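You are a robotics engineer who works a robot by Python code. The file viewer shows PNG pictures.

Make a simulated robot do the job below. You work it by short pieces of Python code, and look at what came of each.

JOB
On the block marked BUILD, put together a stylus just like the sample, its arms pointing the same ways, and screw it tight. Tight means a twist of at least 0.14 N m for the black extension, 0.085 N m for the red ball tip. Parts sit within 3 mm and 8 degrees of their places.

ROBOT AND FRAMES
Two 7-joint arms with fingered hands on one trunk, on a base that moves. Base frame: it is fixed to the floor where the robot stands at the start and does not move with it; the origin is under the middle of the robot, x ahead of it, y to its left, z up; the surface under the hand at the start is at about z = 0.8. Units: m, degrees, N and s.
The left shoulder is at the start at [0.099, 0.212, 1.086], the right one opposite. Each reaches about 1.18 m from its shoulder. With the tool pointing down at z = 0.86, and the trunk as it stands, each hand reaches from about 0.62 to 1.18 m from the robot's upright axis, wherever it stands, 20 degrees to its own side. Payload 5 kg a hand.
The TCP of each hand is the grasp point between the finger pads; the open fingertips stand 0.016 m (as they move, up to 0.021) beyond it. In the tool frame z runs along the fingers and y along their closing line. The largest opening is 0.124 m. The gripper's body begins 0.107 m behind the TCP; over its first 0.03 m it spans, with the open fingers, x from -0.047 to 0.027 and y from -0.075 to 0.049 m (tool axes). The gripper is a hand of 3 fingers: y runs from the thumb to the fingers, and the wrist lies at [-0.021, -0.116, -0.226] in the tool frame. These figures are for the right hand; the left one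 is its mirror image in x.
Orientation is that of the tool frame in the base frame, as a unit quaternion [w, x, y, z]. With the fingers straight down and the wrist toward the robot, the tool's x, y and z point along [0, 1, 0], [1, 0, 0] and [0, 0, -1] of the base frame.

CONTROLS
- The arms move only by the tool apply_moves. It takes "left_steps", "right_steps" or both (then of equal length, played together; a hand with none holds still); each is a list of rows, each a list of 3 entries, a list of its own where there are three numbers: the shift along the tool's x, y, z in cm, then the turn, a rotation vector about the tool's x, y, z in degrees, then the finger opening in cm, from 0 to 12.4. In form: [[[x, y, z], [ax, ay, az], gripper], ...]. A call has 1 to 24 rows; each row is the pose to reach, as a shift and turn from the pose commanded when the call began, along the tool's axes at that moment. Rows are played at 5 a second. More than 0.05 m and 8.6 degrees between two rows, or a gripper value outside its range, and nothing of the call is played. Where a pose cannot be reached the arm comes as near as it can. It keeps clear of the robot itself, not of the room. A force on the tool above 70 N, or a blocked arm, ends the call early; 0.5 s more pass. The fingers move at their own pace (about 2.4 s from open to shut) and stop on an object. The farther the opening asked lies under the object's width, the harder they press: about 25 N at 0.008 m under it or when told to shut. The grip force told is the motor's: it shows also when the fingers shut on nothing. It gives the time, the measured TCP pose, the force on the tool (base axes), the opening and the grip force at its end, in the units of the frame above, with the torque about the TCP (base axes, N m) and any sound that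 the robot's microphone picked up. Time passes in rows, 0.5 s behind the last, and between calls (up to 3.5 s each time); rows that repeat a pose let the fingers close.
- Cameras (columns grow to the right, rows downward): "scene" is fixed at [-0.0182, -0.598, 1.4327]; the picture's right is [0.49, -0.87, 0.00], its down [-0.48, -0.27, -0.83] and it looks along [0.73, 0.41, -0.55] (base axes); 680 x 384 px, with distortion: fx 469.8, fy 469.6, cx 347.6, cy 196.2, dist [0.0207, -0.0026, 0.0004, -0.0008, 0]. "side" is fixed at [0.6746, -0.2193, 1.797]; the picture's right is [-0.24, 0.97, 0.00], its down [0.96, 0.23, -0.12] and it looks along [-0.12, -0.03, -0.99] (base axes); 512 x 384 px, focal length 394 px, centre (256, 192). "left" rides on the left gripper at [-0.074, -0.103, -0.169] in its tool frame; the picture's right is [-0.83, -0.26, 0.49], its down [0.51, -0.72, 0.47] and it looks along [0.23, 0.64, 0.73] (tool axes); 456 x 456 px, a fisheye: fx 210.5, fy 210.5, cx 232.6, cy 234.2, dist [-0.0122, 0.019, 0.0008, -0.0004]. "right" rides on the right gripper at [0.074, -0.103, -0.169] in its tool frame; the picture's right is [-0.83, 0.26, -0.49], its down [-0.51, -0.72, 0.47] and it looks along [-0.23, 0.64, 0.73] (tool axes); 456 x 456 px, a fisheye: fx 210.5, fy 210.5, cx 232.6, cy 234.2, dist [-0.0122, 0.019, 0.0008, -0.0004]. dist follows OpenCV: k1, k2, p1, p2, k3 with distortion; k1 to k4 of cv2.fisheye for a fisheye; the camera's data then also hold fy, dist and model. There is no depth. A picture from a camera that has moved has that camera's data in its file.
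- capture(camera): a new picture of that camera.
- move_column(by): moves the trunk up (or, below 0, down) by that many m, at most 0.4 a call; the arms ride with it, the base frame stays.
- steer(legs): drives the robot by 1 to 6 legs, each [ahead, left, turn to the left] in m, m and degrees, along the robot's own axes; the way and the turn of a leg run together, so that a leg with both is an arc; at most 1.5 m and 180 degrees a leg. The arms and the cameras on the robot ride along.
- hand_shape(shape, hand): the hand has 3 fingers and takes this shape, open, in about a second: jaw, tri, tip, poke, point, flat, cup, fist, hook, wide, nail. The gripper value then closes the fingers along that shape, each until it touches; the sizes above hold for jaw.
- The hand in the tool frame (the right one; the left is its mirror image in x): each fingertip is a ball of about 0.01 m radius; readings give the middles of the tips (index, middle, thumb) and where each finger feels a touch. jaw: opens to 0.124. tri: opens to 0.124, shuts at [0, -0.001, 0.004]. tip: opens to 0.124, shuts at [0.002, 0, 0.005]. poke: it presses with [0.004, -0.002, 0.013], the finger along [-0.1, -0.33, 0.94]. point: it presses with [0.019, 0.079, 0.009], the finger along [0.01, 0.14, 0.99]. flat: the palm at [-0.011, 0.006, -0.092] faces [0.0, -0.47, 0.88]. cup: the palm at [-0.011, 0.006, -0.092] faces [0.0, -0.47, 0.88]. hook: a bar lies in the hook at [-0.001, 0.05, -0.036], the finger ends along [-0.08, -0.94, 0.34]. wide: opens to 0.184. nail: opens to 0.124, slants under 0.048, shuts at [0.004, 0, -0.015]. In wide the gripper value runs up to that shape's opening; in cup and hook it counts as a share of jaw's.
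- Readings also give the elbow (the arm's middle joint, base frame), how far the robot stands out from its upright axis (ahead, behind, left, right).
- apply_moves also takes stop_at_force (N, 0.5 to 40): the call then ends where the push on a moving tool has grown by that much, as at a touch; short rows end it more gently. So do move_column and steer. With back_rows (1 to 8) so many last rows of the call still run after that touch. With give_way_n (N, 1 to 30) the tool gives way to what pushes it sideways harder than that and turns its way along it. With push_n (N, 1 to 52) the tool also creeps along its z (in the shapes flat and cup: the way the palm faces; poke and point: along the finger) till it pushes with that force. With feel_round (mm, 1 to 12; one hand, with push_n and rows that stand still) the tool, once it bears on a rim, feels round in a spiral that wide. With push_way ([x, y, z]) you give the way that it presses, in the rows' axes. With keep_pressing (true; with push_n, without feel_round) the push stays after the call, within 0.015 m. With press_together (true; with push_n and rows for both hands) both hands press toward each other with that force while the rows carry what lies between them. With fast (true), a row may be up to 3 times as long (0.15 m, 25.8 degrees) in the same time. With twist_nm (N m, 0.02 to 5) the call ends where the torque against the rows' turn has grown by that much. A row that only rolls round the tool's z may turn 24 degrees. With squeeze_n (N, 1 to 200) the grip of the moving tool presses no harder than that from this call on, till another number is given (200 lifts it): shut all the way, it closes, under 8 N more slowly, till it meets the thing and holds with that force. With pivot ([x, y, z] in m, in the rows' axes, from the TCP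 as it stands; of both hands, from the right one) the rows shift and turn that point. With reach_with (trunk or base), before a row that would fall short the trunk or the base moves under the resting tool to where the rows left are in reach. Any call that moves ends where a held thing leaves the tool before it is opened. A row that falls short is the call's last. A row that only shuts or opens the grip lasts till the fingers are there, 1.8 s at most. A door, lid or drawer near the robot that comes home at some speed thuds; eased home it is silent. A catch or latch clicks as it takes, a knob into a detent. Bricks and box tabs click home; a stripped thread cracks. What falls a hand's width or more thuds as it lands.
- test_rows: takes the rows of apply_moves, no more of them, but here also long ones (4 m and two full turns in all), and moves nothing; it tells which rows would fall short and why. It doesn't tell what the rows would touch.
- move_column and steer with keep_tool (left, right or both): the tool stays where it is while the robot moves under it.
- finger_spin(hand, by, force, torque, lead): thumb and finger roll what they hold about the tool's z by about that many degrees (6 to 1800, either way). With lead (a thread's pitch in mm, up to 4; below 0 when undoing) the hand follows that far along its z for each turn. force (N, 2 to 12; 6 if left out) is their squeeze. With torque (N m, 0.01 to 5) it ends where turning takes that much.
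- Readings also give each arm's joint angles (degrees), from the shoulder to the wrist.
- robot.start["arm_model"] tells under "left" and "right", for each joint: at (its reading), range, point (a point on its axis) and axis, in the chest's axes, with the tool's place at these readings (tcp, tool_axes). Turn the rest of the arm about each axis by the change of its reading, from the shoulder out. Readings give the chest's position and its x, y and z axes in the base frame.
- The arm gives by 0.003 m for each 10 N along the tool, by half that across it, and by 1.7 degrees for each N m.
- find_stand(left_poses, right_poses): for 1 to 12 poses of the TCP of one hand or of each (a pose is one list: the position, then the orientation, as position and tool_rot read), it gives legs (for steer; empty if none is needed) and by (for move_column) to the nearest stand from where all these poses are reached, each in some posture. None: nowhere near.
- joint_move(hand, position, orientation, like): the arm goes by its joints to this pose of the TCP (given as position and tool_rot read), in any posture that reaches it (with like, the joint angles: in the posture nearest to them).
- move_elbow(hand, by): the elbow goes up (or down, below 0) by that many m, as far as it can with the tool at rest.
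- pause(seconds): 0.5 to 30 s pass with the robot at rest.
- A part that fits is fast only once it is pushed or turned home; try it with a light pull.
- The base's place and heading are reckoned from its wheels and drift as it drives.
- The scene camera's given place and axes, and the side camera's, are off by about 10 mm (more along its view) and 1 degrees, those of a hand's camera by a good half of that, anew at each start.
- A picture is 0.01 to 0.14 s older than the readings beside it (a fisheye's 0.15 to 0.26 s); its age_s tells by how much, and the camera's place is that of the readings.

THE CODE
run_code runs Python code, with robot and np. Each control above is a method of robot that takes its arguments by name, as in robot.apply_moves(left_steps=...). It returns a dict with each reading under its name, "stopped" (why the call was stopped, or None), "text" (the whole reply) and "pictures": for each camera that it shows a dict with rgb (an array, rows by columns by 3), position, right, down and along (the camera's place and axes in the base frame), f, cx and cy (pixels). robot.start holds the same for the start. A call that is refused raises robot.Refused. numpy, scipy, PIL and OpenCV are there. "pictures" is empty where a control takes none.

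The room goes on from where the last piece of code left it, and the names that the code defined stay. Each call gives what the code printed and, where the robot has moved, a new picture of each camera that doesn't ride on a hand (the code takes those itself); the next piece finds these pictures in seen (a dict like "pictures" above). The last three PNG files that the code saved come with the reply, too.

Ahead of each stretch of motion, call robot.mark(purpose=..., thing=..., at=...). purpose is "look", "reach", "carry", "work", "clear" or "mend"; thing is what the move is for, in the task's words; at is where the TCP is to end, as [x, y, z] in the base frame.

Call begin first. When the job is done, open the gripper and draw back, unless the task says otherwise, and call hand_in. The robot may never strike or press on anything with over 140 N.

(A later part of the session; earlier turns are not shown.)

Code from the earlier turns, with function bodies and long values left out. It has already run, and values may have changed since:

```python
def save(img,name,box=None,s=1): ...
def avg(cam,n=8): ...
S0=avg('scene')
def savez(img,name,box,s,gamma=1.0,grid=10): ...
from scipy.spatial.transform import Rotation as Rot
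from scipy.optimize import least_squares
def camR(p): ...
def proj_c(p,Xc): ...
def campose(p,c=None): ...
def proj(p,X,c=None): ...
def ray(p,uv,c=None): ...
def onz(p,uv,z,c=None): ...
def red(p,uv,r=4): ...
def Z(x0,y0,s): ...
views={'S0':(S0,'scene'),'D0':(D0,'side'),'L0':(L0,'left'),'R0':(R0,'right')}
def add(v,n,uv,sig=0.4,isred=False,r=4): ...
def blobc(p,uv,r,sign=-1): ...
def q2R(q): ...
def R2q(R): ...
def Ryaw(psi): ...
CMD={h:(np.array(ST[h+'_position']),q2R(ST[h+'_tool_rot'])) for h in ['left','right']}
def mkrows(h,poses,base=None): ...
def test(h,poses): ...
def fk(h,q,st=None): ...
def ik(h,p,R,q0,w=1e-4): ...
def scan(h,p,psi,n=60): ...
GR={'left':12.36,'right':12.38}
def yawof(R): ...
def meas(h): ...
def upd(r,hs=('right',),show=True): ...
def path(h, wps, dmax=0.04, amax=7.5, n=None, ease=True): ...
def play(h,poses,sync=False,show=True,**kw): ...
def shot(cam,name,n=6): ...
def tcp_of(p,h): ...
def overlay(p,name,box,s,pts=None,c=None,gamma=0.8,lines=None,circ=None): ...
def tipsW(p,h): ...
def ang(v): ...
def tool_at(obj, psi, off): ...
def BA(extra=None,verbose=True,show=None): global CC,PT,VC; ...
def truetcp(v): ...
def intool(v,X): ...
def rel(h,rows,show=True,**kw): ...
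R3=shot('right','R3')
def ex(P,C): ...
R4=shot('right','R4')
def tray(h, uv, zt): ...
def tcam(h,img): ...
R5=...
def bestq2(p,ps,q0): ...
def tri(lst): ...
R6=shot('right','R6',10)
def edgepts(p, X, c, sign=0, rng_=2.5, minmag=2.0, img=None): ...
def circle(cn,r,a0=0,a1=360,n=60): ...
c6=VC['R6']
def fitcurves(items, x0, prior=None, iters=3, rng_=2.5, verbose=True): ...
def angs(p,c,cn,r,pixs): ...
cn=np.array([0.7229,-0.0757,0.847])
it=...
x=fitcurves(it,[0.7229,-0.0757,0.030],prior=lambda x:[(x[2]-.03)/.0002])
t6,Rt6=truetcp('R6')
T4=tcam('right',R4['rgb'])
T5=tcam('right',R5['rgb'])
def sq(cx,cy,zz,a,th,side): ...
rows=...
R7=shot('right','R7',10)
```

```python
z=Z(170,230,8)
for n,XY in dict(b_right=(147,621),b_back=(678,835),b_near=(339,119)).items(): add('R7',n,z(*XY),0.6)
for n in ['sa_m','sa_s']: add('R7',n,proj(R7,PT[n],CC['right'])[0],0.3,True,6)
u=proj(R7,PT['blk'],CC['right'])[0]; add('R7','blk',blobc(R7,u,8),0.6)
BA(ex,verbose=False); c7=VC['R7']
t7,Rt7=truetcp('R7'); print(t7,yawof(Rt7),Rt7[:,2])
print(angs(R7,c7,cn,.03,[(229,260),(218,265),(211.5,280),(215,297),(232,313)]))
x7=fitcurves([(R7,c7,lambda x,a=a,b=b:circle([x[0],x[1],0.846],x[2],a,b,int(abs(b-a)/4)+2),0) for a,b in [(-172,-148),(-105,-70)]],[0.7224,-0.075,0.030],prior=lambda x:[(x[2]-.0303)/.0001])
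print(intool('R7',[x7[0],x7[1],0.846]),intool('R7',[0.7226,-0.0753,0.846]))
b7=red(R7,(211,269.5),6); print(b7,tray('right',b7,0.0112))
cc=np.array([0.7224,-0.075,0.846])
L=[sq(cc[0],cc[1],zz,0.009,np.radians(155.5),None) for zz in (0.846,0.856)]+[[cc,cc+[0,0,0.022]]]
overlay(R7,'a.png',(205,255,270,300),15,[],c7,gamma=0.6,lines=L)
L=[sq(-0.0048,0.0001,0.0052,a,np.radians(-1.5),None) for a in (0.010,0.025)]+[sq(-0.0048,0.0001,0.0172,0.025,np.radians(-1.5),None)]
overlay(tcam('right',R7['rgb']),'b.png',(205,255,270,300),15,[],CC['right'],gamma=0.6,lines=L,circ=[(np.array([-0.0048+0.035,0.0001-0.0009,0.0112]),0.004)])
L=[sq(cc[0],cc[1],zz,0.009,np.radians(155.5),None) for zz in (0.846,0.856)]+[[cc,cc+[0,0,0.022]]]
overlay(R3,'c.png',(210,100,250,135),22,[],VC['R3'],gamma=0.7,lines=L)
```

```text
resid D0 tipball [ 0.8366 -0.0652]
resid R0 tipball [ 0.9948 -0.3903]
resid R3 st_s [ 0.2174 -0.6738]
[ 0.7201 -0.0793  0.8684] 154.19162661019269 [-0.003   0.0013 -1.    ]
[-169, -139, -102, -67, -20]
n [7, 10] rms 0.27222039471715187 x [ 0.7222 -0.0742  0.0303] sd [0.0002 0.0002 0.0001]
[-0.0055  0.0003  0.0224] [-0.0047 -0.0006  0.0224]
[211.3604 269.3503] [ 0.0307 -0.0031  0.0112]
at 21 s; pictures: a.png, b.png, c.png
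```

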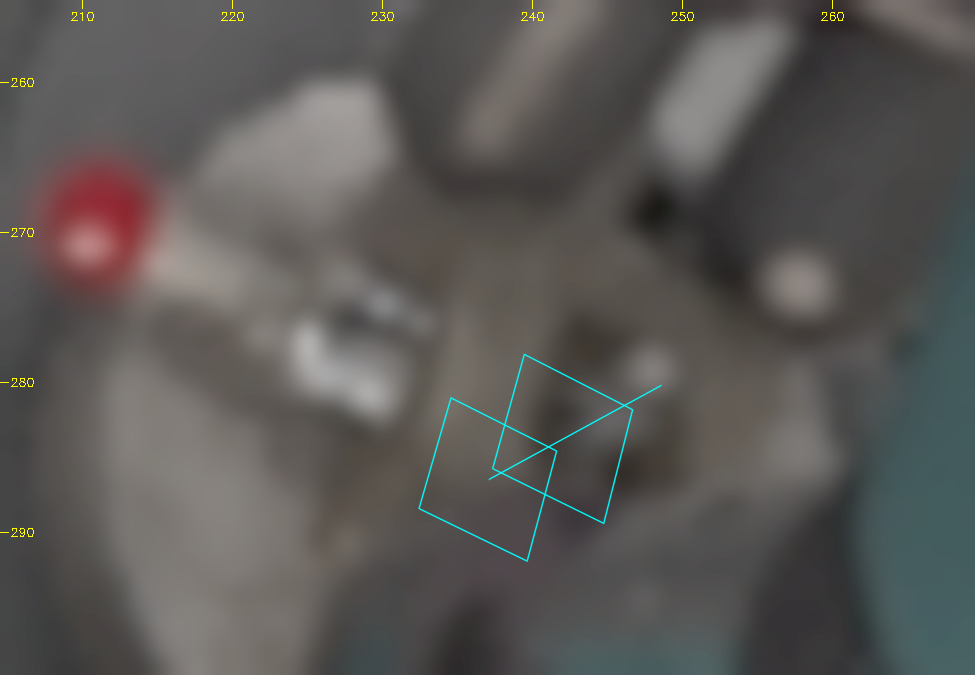

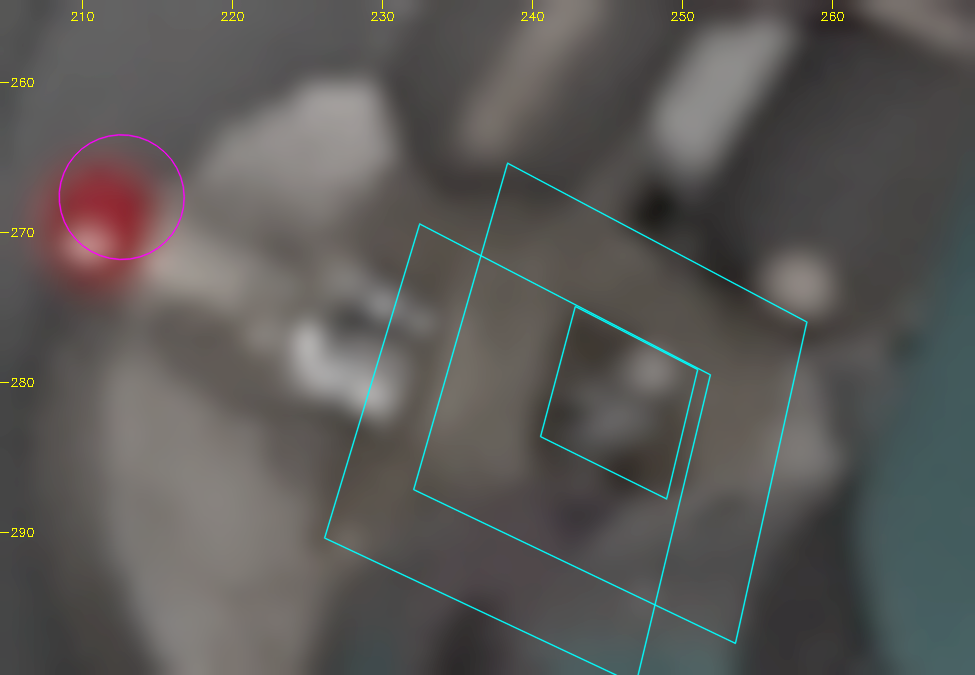

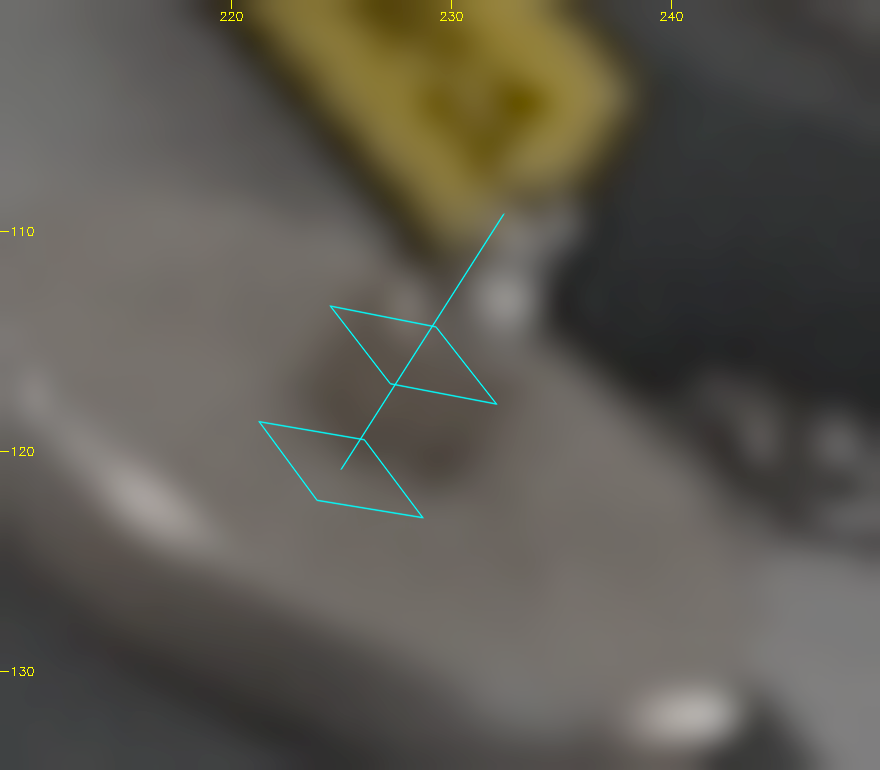

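```python
robot.mark(purpose='work',thing='star with three arms',at=[0.720,-0.0795,0.867])
r=rel('right',[[[0,0,0],[0,0,0],0]]*5,push_n=5)
print(r['text'].split('right_position')[0][:300])
R8=shot('right','R8',6); print(tcp_of(R8,'right')[0],red(R8,(211,269.5),6))
overlay(R8,'a.png',(170,230,290,350),8,PT.values(),CC['right'],gamma=0.7)
```

```text
t 22.6 stopped: None
right p [ 0.7199 -0.0796  0.868 ] cmd [ 0.7199 -0.0796  0.868 ] yaw 154.27 z [-0.0028  0.0006 -1.    ] F [0.1, -0.3, 5.3] M [0.03, 0.0, 0.04] w 0.0202 grip 12.0
  tips [[0.0094, 0.0189, 0.0051], [-0.0159, 0.0201, 0.006], [0.0, -0.022, 0.0045]] q [-48.9, 141.2, 82.6, 85.2, 129.7, -97.7, -106.9] elbow [0.5028, -0.4049, 1.1232]
{'left_mean force': [0.0, 0.1, -0.19], 'right_mean force': [0.73, -0.23, 3.32], 'right_touch': [[0.008, 0.0123, 0.0047], [-0.0141, 0.014, 0.0062], [0.0003, -0.0151, 0.0036]], "right joints allow a turn about the tool's z of": [240.0, -30.0]}
clock: 22.6
left_position: [0.7836, 0.0933, 1.1304]
left_tool_rot: [0.0, 0.708, 0.707, 0.001]
left_ft_force: [0.8, 0.2, 0.5]
left_mean force: [0.0, 0.1, -0.19]
left_moment: [0.05, -0.01, -0.02]
left_gripper_width: 0.1236
left_finger_force: 0.0
left_shape: jaw
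left_fingertips: [[-0.0087, 0.0711, 0.00
[ 0.7204 -0.0799  0.8679] [211.3729 268.3588]
at 23 s; pictures: scene, side, a.png
```

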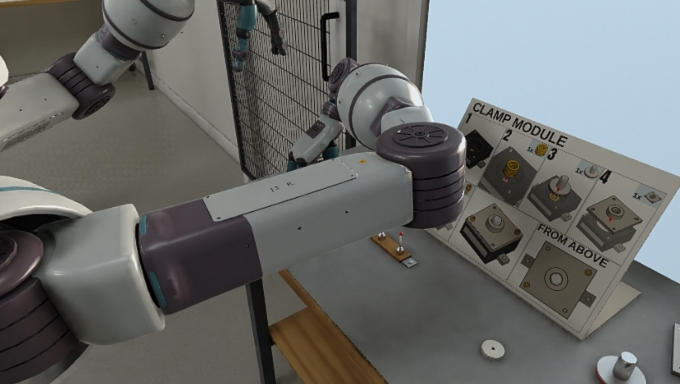

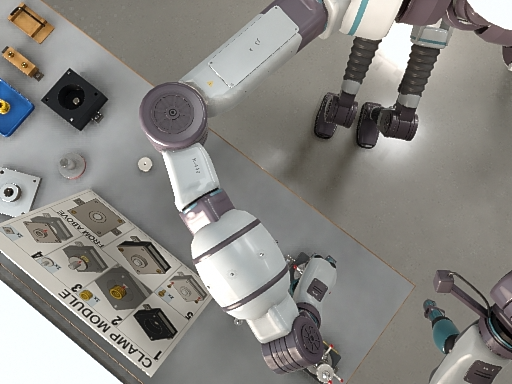

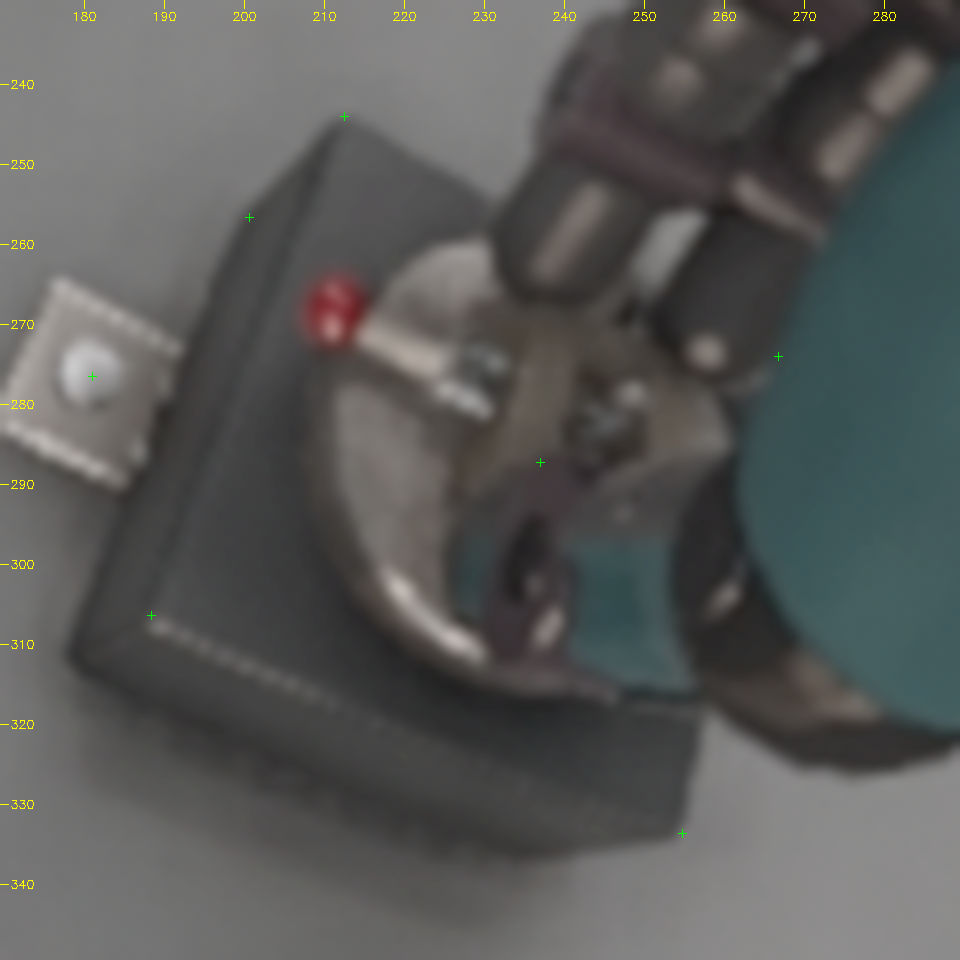

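```python
p0=CMD['right'][0].copy()
robot.mark(purpose='clear',thing='star with three arms',at=[float(p0[0]),float(p0[1]),0.90])
ext=np.array([0.8628,-0.2106,0.86])
R_=CMD['right'][1]
first=[(p0+[0,0,0.0008],R_,3.2),(p0+[0,0,0.0015],R_,3.8),(p0+[0,0,0.008],R_,4.0),(p0+[0,0,0.022],R_,4.4)]
sv=CMD['right']; CMD['right']=(first[-1][0],R_); GR['right']=4.4
rest=path('right',[([p0[0]+0.004,p0[1]-0.004,0.925],146,6),([0.78,-0.15,0.96],90,9),([0.848,-0.212,0.945],30,11)],dmax=0.025,amax=7.8)
CMD['right']=sv; P_=first+rest; print(len(P_))
r=test('right',P_)
if len(P_)<=24 and 'every row is in reach' in r['text']:
    r=play('right',P_)
    robot.mark(purpose='reach',thing='black extension',at=[0.863,-0.21,0.853])
    r=robot.hand_shape(shape='tip',hand='right'); upd(r); GR['right']=12.4
    R9=shot('right','R9',8); S9=shot('scene','S9'); D9=shot('side','D9')
    overlay(R9,'a.png',(0,0,456,456),2,PT.values(),CC['right'],circ=[(x,0.009) for x in tipsW(R9,'right')])
```

```text
22
every row is in reach
right fingertips at the last pose, as now bent (base frame): [[0.859, -0.195, 0.938], [0.873, -0.216, 0.938], [0.829, -0.223, 0.939]]
t 29.3 stopped: None
right p [ 0.8485 -0.2134  0.9445] cmd [ 0.848 -0.212  0.945] yaw 30.10 z [ 0.0082  0.0022 -1.    ] F [1.5, 0.4, -0.8] M [-0.01, -0.03, 0.01] w 0.1109 grip 0.0
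  tips [[0.0081, 0.0648, 0.0054], [-0.0161, 0.0646, 0.0053], [0.0003, -0.0657, 0.0043]] q [-28.5, 123.4, 64.7, 95.3, 98.9, -48.0, 6.7] elbow [0.3777, -0.5142, 1.1963]
{"right joints allow a turn about the tool's z of": [130.0, -110.0]}
t 30.2 stopped: None
right p [ 0.8481 -0.2134  0.9447] cmd [ 0.848 -0.212  0.945] yaw 30.10 z [ 0.0072  0.0005 -1.    ] F [0.2, 0.2, 0.0] M [0.04, 0.0, 0.01] w 0.1164 grip 0.1
  tips [[-0.0004, 0.0695, 0.0023], [-0.013, -0.0041, -0.051], [-0.0001, -0.0718, 0.0021]] q [-28.5, 123.4, 64.7, 95.4, 98.9, -48.0, 6.7] elbow [0.3777, -0.5142, 1.1963]
at 32 s; pictures: scene, side, a.png
```

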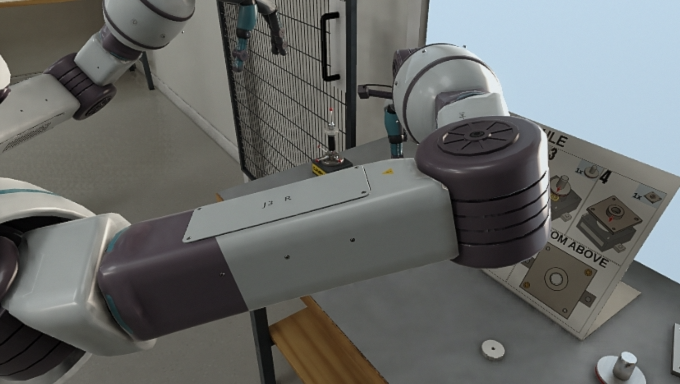

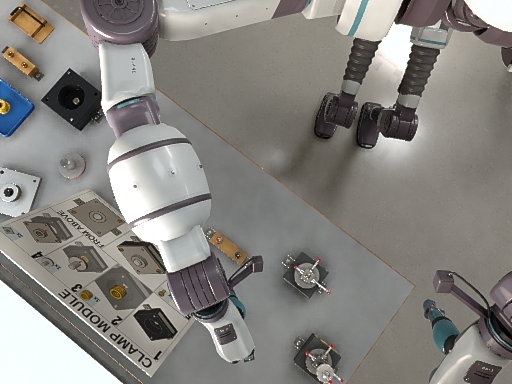

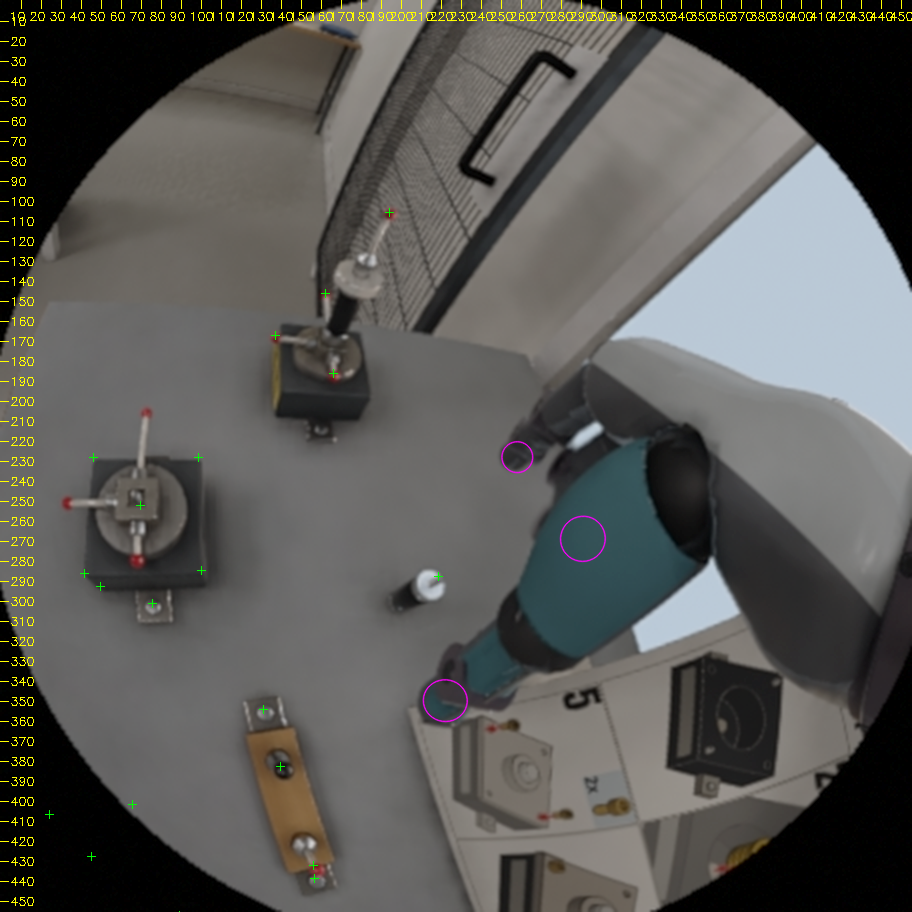

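```python
for n,uv in dict(bu_l=(72.7,205.5),bu_m=(33.5,251),bu_s=(68,279.5),sa_m=(137.5,168),sa_s=(166.5,187.5),sa_l=(162,146),sa_top=(194.5,106),tipball=(157.5,434)).items(): add('R9',n,uv,0.3,True,5 if n[:2] in('bu','ti') else 3)
overlay(R9,'a.png',(20,195,120,320),8,PT.values(),CC['right'])
overlay(R9,'b.png',(185,275,235,315),20,PT.values(),CC['right'],gamma=0.7)
savez(D9['rgb'],'c.png',(275,245,340,305),14,0.9)
```

```text
at 32 s; pictures: a.png, b.png, c.png
```

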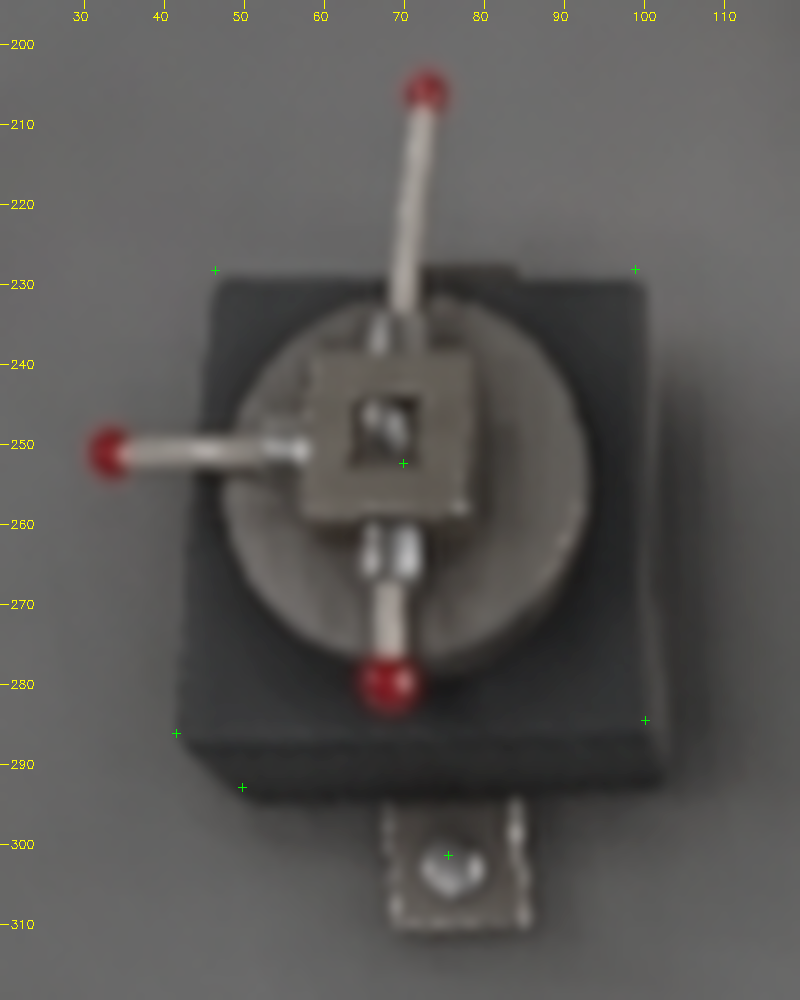

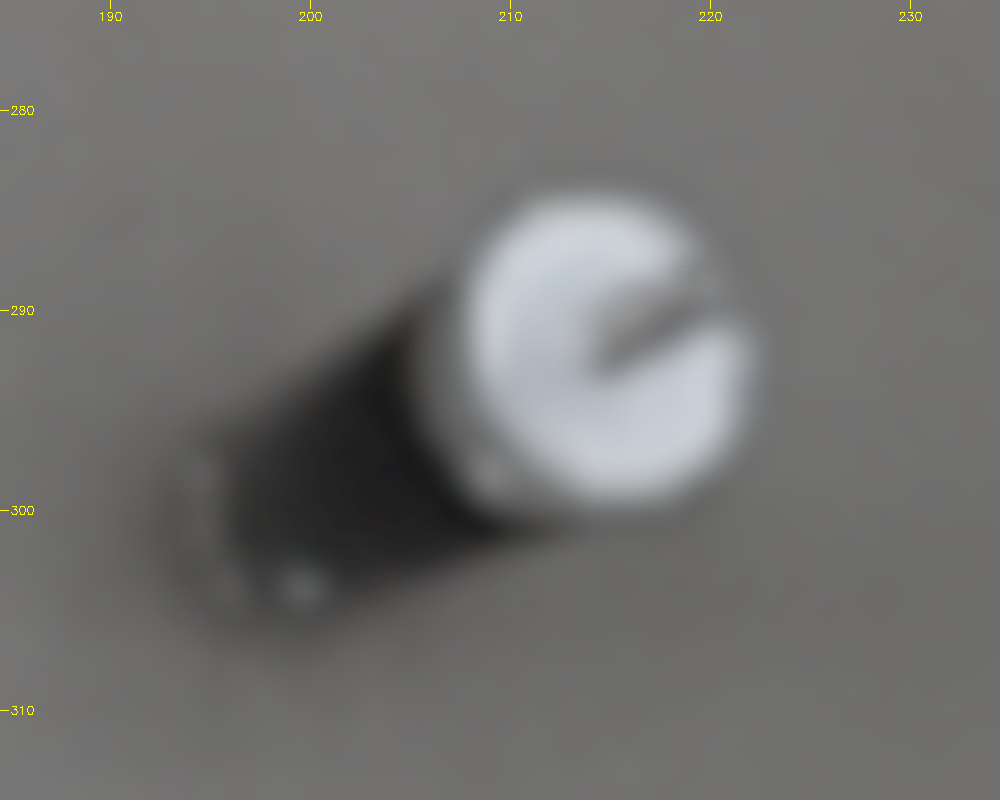

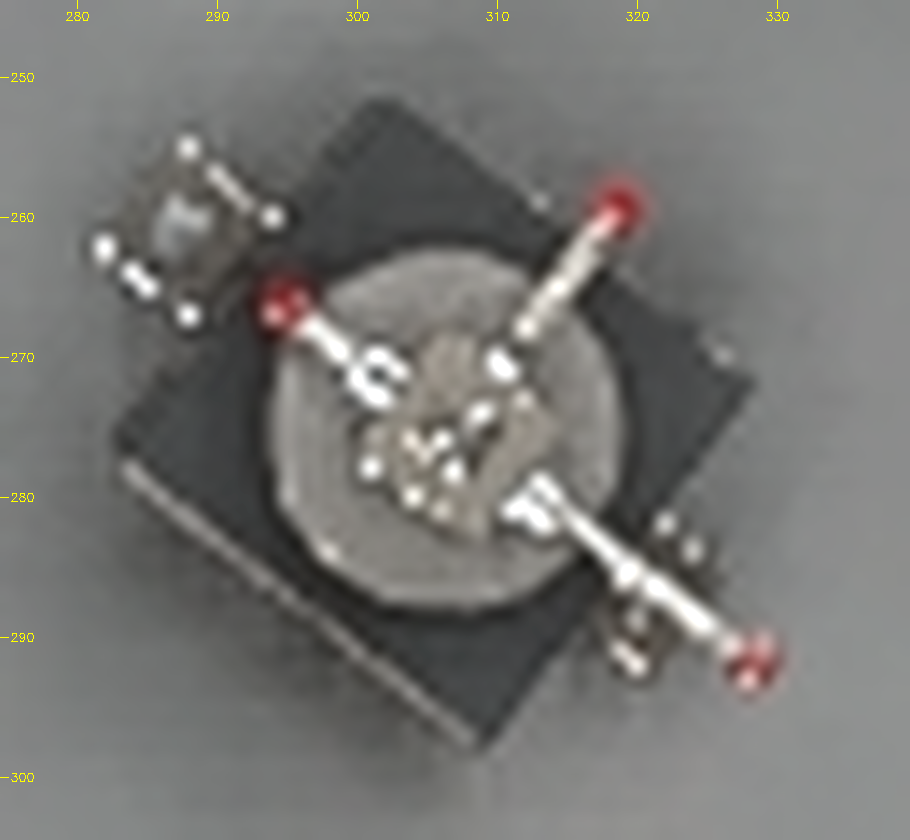

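```python
z=Z(275,245,14)
for n,XY in dict(bu_s=(282,303),bu_m=(618,210),bu_l=(752,662)).items(): add('D9',n,z(*XY),0.3,True,3)
z=Z(20,195,8)
for n,XY in dict(b_left=(217,277),b_back=(647,281),b_near=(176,741),b_right=(645,730),b_lug=(452,868),b_nearb=(248,803)).items(): add('R9',n,z(*XY),0.6)
add('R9','bu_h',z(386,431),0.4)
add('R9','ext_face',Z(185,275,20)(607,349),0.25); add('L0','ext_face',Z(235,215,7)(869,128),0.4); add('R1','ext_face',Z(140,65,7)(908,762),0.5); add('D0','ext_face',Z(195,185,7)(303,949),0.5)
add('S0','ext_face',Z(285,170,8)(881,106),0.5); add('R3','ext_face',Z(170,35,7)(1022,848),0.6)
def ex(P,C):
    r=[]
    for a,b in [('st_s','st_m'),('st_s','st_l'),('sa_s','sa_m'),('sa_s','sa_l'),('b_near','b_left'),('b_near','b_right'),('b_near','b_back'),('rk1','rk2'),('rk1','b_lug'),('bu_s','bu_m'),('bu_s','bu_l')]: r.append((P[a][2]-P[b][2])/0.0005)
    r+=list((P['b_near'][:2]-P['b_nearb'][:2])/0.0005)
    r.append((2*P['st_s'][2]-P['st_h'][2]-0.8005)/0.0008); r.append((P['b_nearb'][2]-0.8005)/0.001)
    r.append((P['bu_h'][2]-P['bu_s'][2]-0.006)/0.0003)
    return r
BA(ex)
print('build',ang(PT['bu_s']-PT['bu_l'])+270,'sample',ang(PT['sa_s']-PT['sa_l'])+270)
ef=PT['ext_face']
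x=fitcurves([(R9,VC['R9'],lambda x:circle([x[0],x[1],ef[2]],x[2],0,360,40),0)],[ef[0],ef[1],0.009],rng_=1.5)
L=[circle(ef,0.009),circle([ef[0],ef[1],0.8005],0.009),[ef,ef+[0,0,0.016]]]
overlay(R9,'a.png',(185,275,235,315),16,[ef],VC['R9'],gamma=0.7,lines=L)
overlay(S0,'b.png',(375,168,415,212),18,[ef],VC['S0'],gamma=0.7,lines=L)
overlay(R3,'c.png',(285,140,330,182),18,[ef],VC['R3'],gamma=0.7,lines=L)
```

```text
scene [-1.1739 -4.3646  5.4843] [ 0.5804 -0.8244 -0.1087] sd [3.7 2.9 2.9]
side [  5.344    5.3323 -10.3361] [0.6825 0.1921 0.2908] sd [5.  5.  2.9]
left [ 7.1684 -1.732  -0.2645] [ 0.0872  0.2064 -0.0624] sd [2.2 2.2 2. ]
right [-5.2778  0.4899  8.3136] [-0.2172 -0.35   -0.1779] sd [0.8 0.7 0.9]
  L0 [ 0.34 -0.11 -0.02] [ 0.02  0.04 -0.01]
  R0 [ 0.35  0.46 -0.68] [-0.04 -0.04 -0.07]
  R1 [-0.26  0.01 -0.31] [-0.36  0.03 -0.06]
  R2 [ 1.37 -0.07  1.  ] [ 0.13  0.06 -0.03]
  R3 [-1.15  0.05  0.65] [-0.04 -0.2   0.08]
  R5 [ 0.43 -1.19 -0.92] [0.14 0.03 0.02]
  R6 [-0.49  0.89  0.32] [-0.08 -0.1  -0.07]
  R7 [-0.15  0.07  0.08] [ 0.03 -0.01  0.  ]
  R9 [-1.08 -0.36  0.32] [0.12 0.04 0.1 ]
b_back [ 0.7746 -0.0566  0.8375] [0.8 0.9 1. ]
b_left [ 0.7039 -0.0247  0.8375] [0.9 0.9 0.9]
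b_lug [ 0.7014 -0.1235  0.8048] [0.8 0.8 1.1]
b_near [ 0.6714 -0.0955  0.8374] [0.7 0.7 0.9]
b_nearb [ 0.6721 -0.0958  0.8013] [0.7 0.7 0.8]
b_plate [ 0.7237 -0.076   0.8455] [1.1 1.1 1.6]
b_right [ 0.7421 -0.1276  0.8373] [0.7 0.7 0.9]
blk [ 0.716  -0.2488  0.8463] [0.7 0.7 1.2]
bu_h [ 0.7231 -0.0757  0.8621] [0.8 1.1 1.8]
bu_l [ 0.749  -0.0178  0.8561] [0.9 1.3 1.7]
bu_m [ 0.6798 -0.0565  0.856 ] [0.8 1.  1.8]
bu_s [ 0.7086 -0.1082  0.8561] [0.7 0.8 1.7]
disc [ 0.5461 -0.5379  0.807 ] [1.3 1.1 1.3]
ext_face [ 0.8612 -0.2105  0.8582] [1.1 0.9 1.3]
ext_top [ 0.8624 -0.2111  0.8711] [1.4 1.  1.3]
rk1 [ 0.678  -0.3336  0.8047] [1.1 1.  1.1]
rk2 [ 0.7296 -0.2201  0.8047] [0.7 0.7 1.1]
sa_l [0.9356 0.0521 0.8565] [1.4 1.4 1.1]
sa_m [0.8662 0.013  0.8567] [1.1 1.2 1. ]
sa_s [ 0.8946 -0.0385  0.8566] [1.1 1.1 1. ]
sa_top [ 0.9098 -0.0067  0.9844] [1.2 1.2 1. ]
st_h [ 0.5726 -0.239   0.8138] [0.8 0.7 1.3]
st_l [ 0.5906 -0.3001  0.8072] [0.8 0.7 0.9]
st_m [ 0.6173 -0.2257  0.8074] [0.7 0.6 0.9]
st_s [ 0.5616 -0.206   0.8072] [0.7 0.6 0.8]
tipball [ 0.6912 -0.3039  0.8555] [0.8 0.7 0.9]
resid D0 tipball [ 0.7937 -0.0095]
resid R0 tipball [ 1.0733 -0.377 ]
resid R3 st_s [ 0.223  -0.6544]
build 155.9137372211312 sample 155.66823804455515
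n [40] rms 0.1829642884262159 x [ 0.8615 -0.2106  0.01  ] sd [0.0001 0.0001 0.0001]
at 32 s; pictures: a.png, b.png, c.png
```

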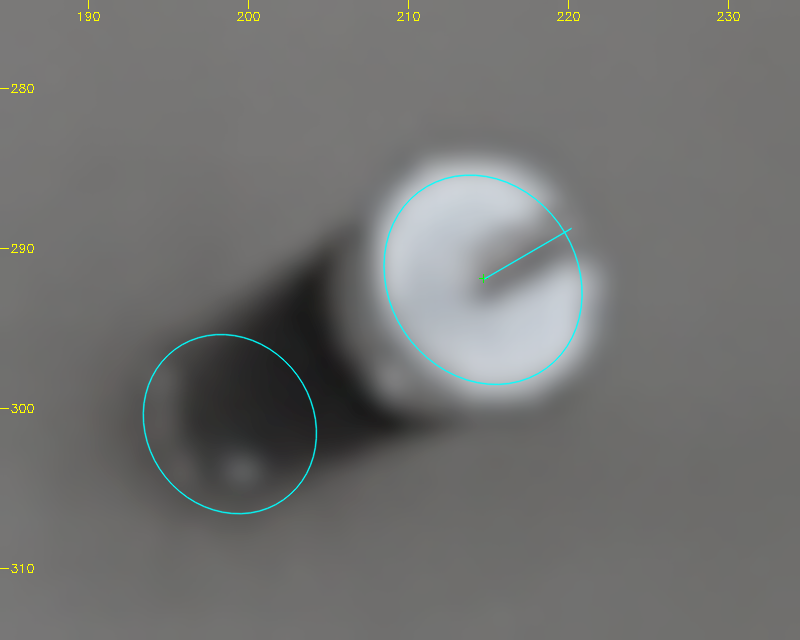

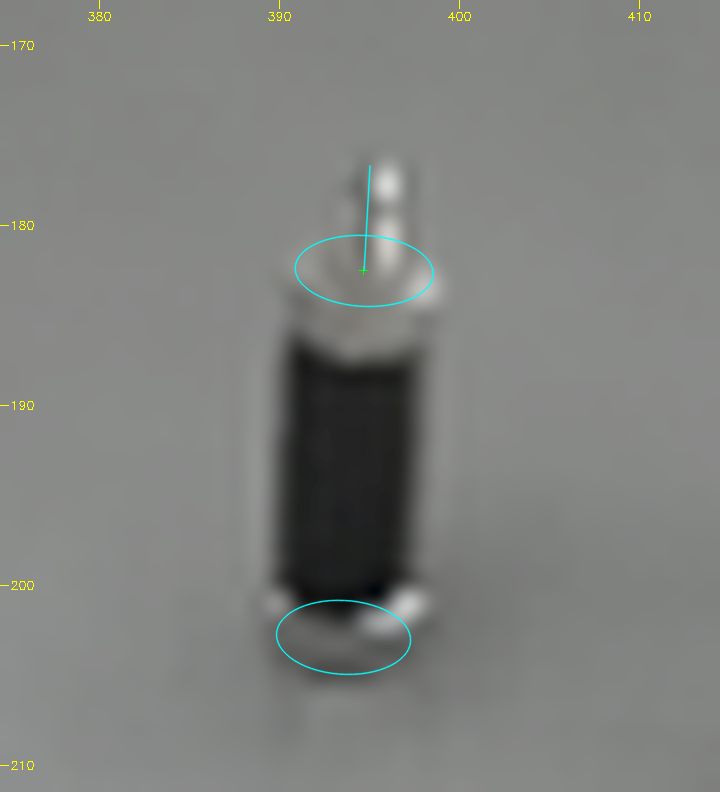

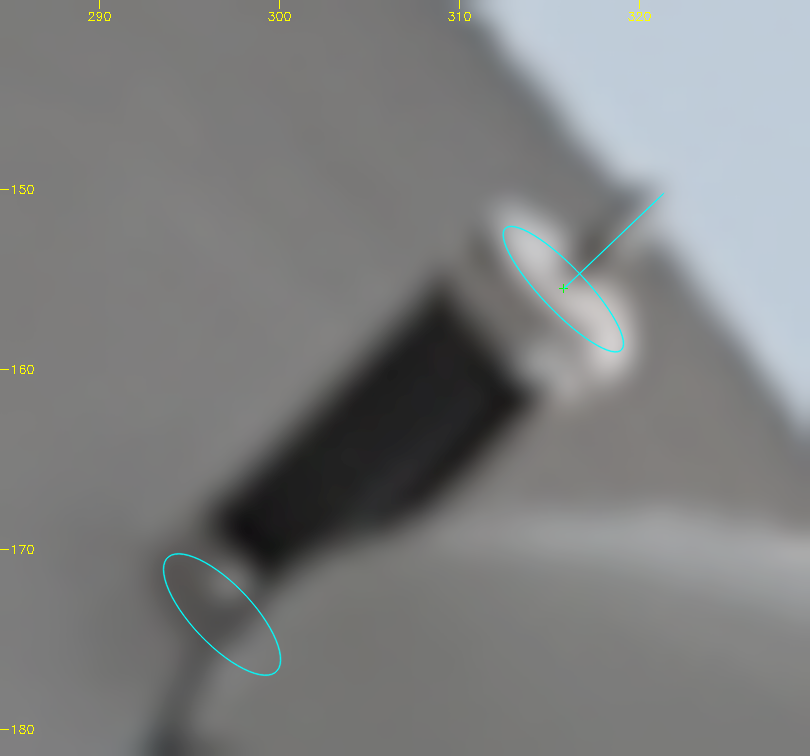

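```python
ext=np.array([0.8613,-0.2105,0.847])
t9,Rt9=truetcp('R9'); print(t9,yawof(Rt9),Rt9[:,2])
CMD['right']=(t9,Rot.from_matrix([Rt9,meas('right')[1]]).mean().as_matrix())
g=tool_at(ext,30,[0.001,0,0])
P_=path('right',[([g[0]-0.001,g[1],0.905],30,6.5),([g[0],g[1],0.875],30,4.5),([g[0],g[1],0.847],30,3.6)],dmax=0.016)
print(len(P_))
r=play('right',P_)
R10=shot('right','R10',8); print(tcp_of(R10,'right')[0])
ef=PT['ext_face'];L=[circle(ef,0.0095),circle([ef[0],ef[1],0.8005],0.0095),[ef,ef+[0,0,0.016]]]
overlay(R10,'a.png',(195,235,285,325),10,[ef],CC['right'],gamma=0.7,lines=L,circ=[(x,0.009) for x in tipsW(R10,'right')])
overlay(R10,'b.png',(0,0,456,456),2,PT.values(),CC['right'])
```

```text
[ 0.8493 -0.2122  0.9429] 30.171708769518663 [ 0.0113  0.0002 -0.9999]
8
t 36.4 stopped: None
right p [ 0.8592 -0.2102  0.8464] cmd [ 0.8618 -0.2114  0.847 ] yaw 30.16 z [-0.0042  0.0047 -1.    ] F [0.1, -0.5, -0.1] M [0.0, 0.01, -0.01] w 0.0363 grip 0.1
  tips [[0.0026, 0.0239, 0.005], [-0.0129, -0.0043, -0.0576], [0.0005, -0.0287, 0.0035]] q [-37.3, 124.7, 63.4, 93.7, 94.7, -40.3, 7.4] elbow [0.3987, -0.5077, 1.1652]
{"right joints allow a turn about the tool's z of": [130.0, -100.0]}
[ 0.8593 -0.2112  0.8461]
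at 36 s; pictures: scene, side, a.png, b.png
```

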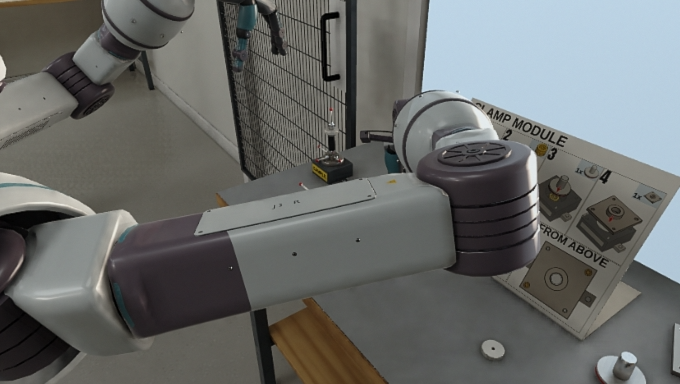

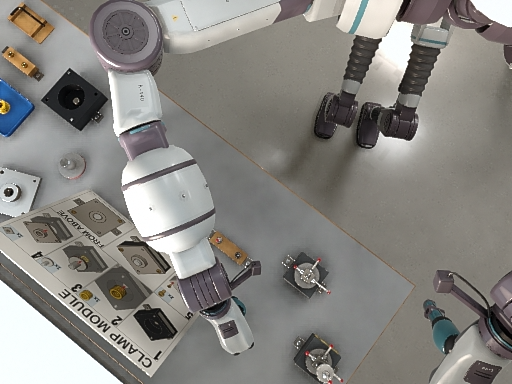

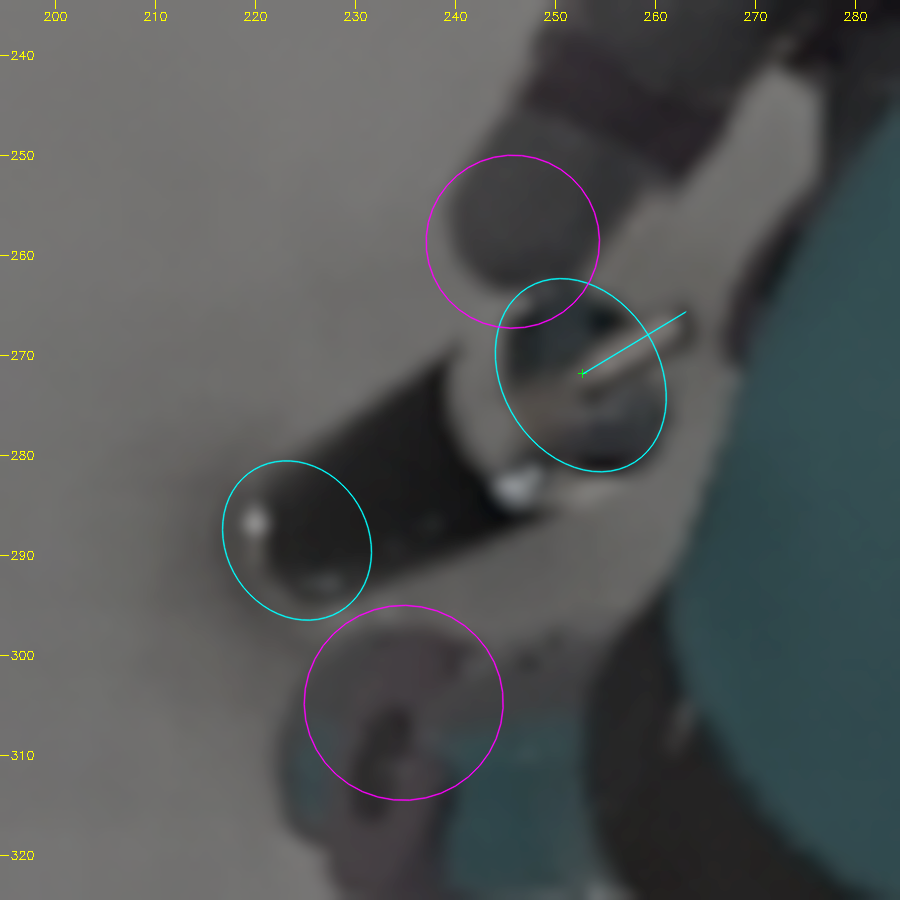

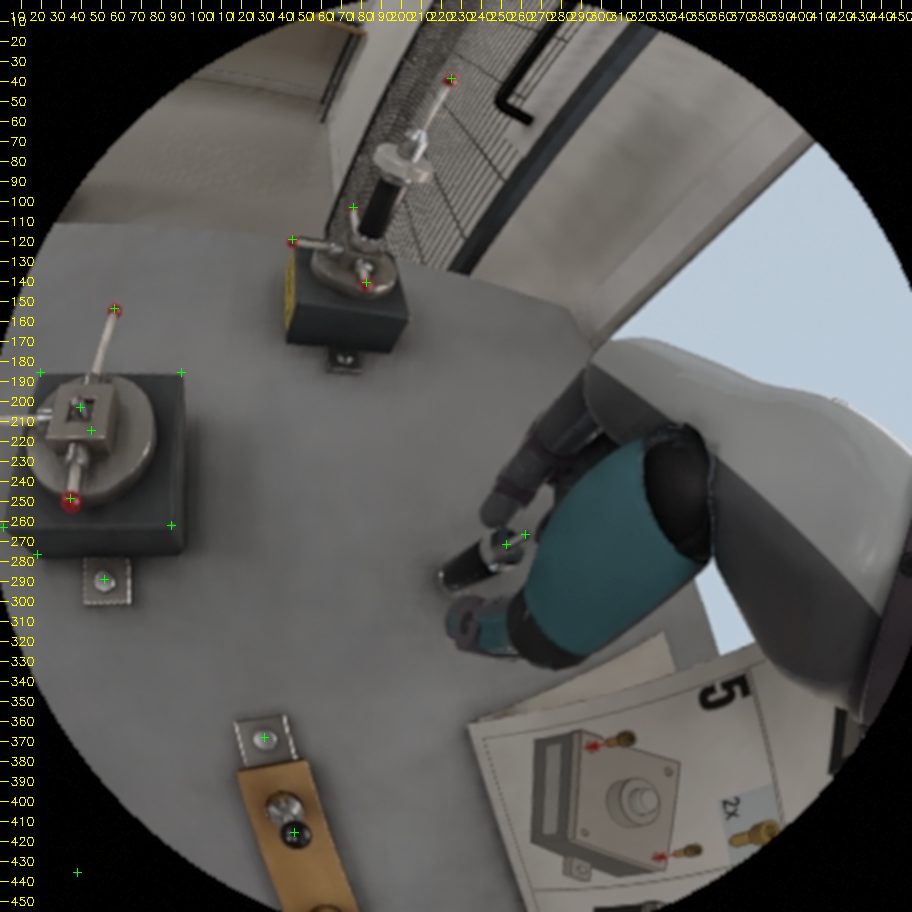

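```python
R10=shot('right','R10',8); print(tcp_of(R10,'right')[0])
def autoadd(v,names,c=None,r=5):
    p,h=views[v]
    for n in names:
        u=proj(p,PT[n],CC[h] if c is None else c)[0]
        u=red(p,u,r); add(v,n,u,0.3,True,r)
autoadd('R10',['sa_top','sa_m','sa_l','bu_l'],r=4); autoadd('R10',['bu_s'],r=7)
add('R10','rk2',(131.8,369),0.6); add('R10','b_lug',(51.5,290),0.6); add('R10','blk',(147.3,416.5),0.6)
add('R10','ext_face',Z(195,235,10)(590,381),0.5)
BA(ex,show='ext')
t,Rt=truetcp('R10'); print(t,yawof(Rt),Rt[:,2]); ef=PT['ext_face']
print(intool('R10',ef),intool('R10',[ef[0],ef[1],0.842]),intool('R10',[ef[0],ef[1],0.8005]))
L=[circle(ef,0.0095),circle([ef[0],ef[1],0.8005],0.0095),[ef,ef+[0,0,0.016]]]
overlay(R10,'a.png',(195,235,285,325),10,[ef],VC['R10'],gamma=0.7,lines=L)
```

```text
[ 0.8593 -0.2112  0.8461]
scene [-1.6018 -4.425   5.5253] [ 0.5743 -0.7967 -0.1065] sd [3.7 2.9 2.8]
side [  5.0576   5.2365 -10.2096] [0.6823 0.2058 0.3135] sd [4.9 5.  2.6]
left [ 7.2519 -1.6387 -0.307 ] [ 0.1075  0.2179 -0.0565] sd [2.1 2.1 2. ]
right [-5.34    0.4704  8.2775] [-0.2164 -0.3408 -0.1522] sd [0.7 0.6 0.9]
  L0 [ 0.34 -0.1  -0.02] [ 0.02  0.04 -0.01]
  R0 [ 0.33  0.51 -0.69] [-0.06 -0.04 -0.08]
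  R1 [-0.25  0.03 -0.3 ] [-0.38  0.04 -0.07]
  R2 [ 1.41 -0.04  1.03] [ 0.11  0.07 -0.05]
  R3 [-1.13  0.09  0.68] [-0.06 -0.19  0.06]
  R5 [ 0.4  -1.15 -0.93] [0.15 0.03 0.04]
  R6 [-0.53  0.9   0.35] [-0.08 -0.11 -0.06]
  R7 [-0.18  0.09  0.09] [ 0.03 -0.02  0.01]
  R9 [-0.99 -0.27  0.26] [0.1  0.05 0.08]
  R10 [-0.06 -0.29 -0.01] [ 0.07 -0.02  0.05]
ext_face [ 0.8611 -0.2107  0.8585] [1.  0.8 1.3]
ext_top [ 0.8623 -0.2113  0.8711] [1.3 1.  1.3]
resid D0 tipball [ 0.8006 -0.0125]
resid R0 tipball [ 1.0707 -0.3791]
resid R3 st_s [ 0.2226 -0.6538]
[ 0.8594 -0.2107  0.8463] 30.151423795584233 [-0.0025  0.0032 -1.    ]
[-0.0009  0.0014 -0.0122] [-0.0009  0.0014  0.0042] [-0.0011  0.0014  0.0457]
at 36 s; pictures: a.png
```

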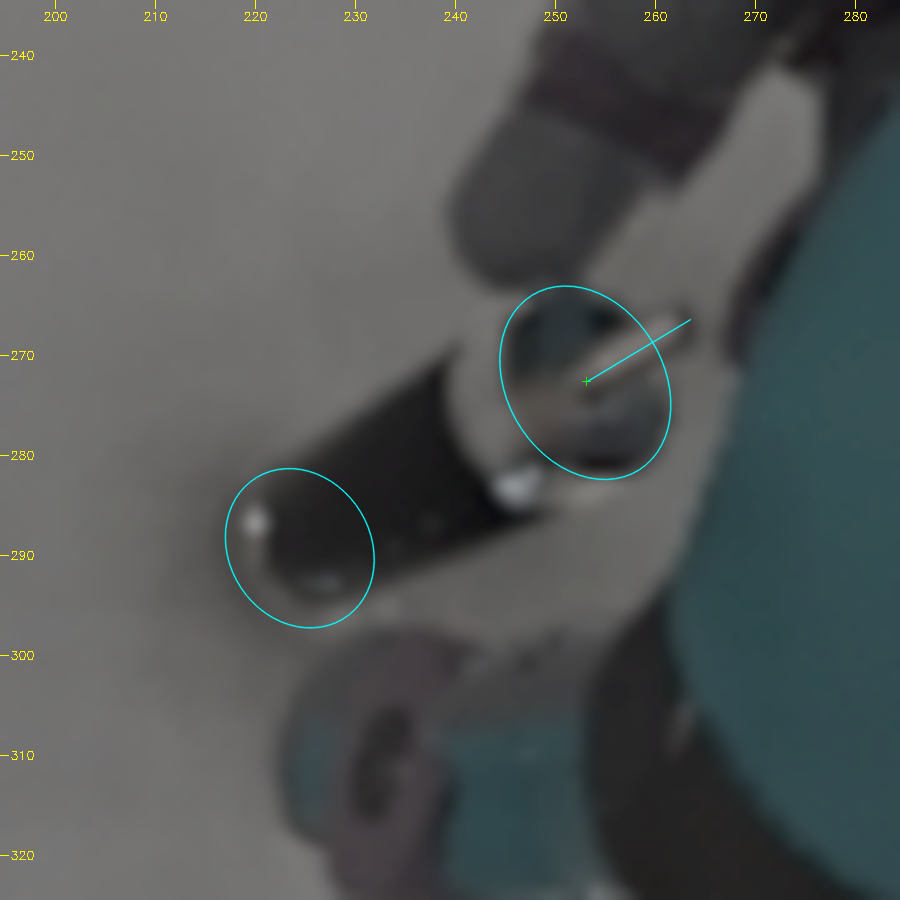

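```python
CMD['right']=(t,Rt)
rows=[[[-0.24,0.17,0],[0,0,0],3.0],[[-0.24,0.17,0],[0,0,0],2.6],[[-0.24,0.17,0],[0,0,0],0.0],[[-0.24,0.17,0],[0,0,0],0.0]]
r=rel('right',rows,squeeze_n=10)
R11=shot('right','R11',8); print(tcp_of(R11,'right')[0])
overlay(R11,'a.png',(195,235,285,325),10,[ef],CC['right'],gamma=0.7,lines=L,circ=[(x,0.009) for x in tipsW(R11,'right')])
```

```text
t 38.6 stopped: None
right p [ 0.8624 -0.2128  0.846 ] cmd [ 0.862  -0.2119  0.8462] yaw 30.25 z [-0.0035  0.002  -1.    ] F [0.3, 0.5, 0.8] M [0.04, 0.04, -0.02] w 0.0179 grip 9.9
  tips [[0.0035, 0.017, 0.0044], [-0.0126, -0.0051, -0.0599], [0.0003, -0.0177, 0.0034]] q [-37.4, 124.8, 63.5, 93.1, 95.2, -40.3, 6.7] elbow [0.3996, -0.5091, 1.1643]
{'left_mean force': [-0.16, -0.14, -0.13], 'right_mean force': [-0.1, 0.19, 0.16], 'right_touch': [[0.0019, 0.0102, 0.0049], None, [0.0, -0.0092, 0.0034]], "right joints allow a turn about the tool's z of": [130.0, -100.0]}
[ 0.8624 -0.2128  0.8454]
at 39 s; pictures: scene, side, a.png
```

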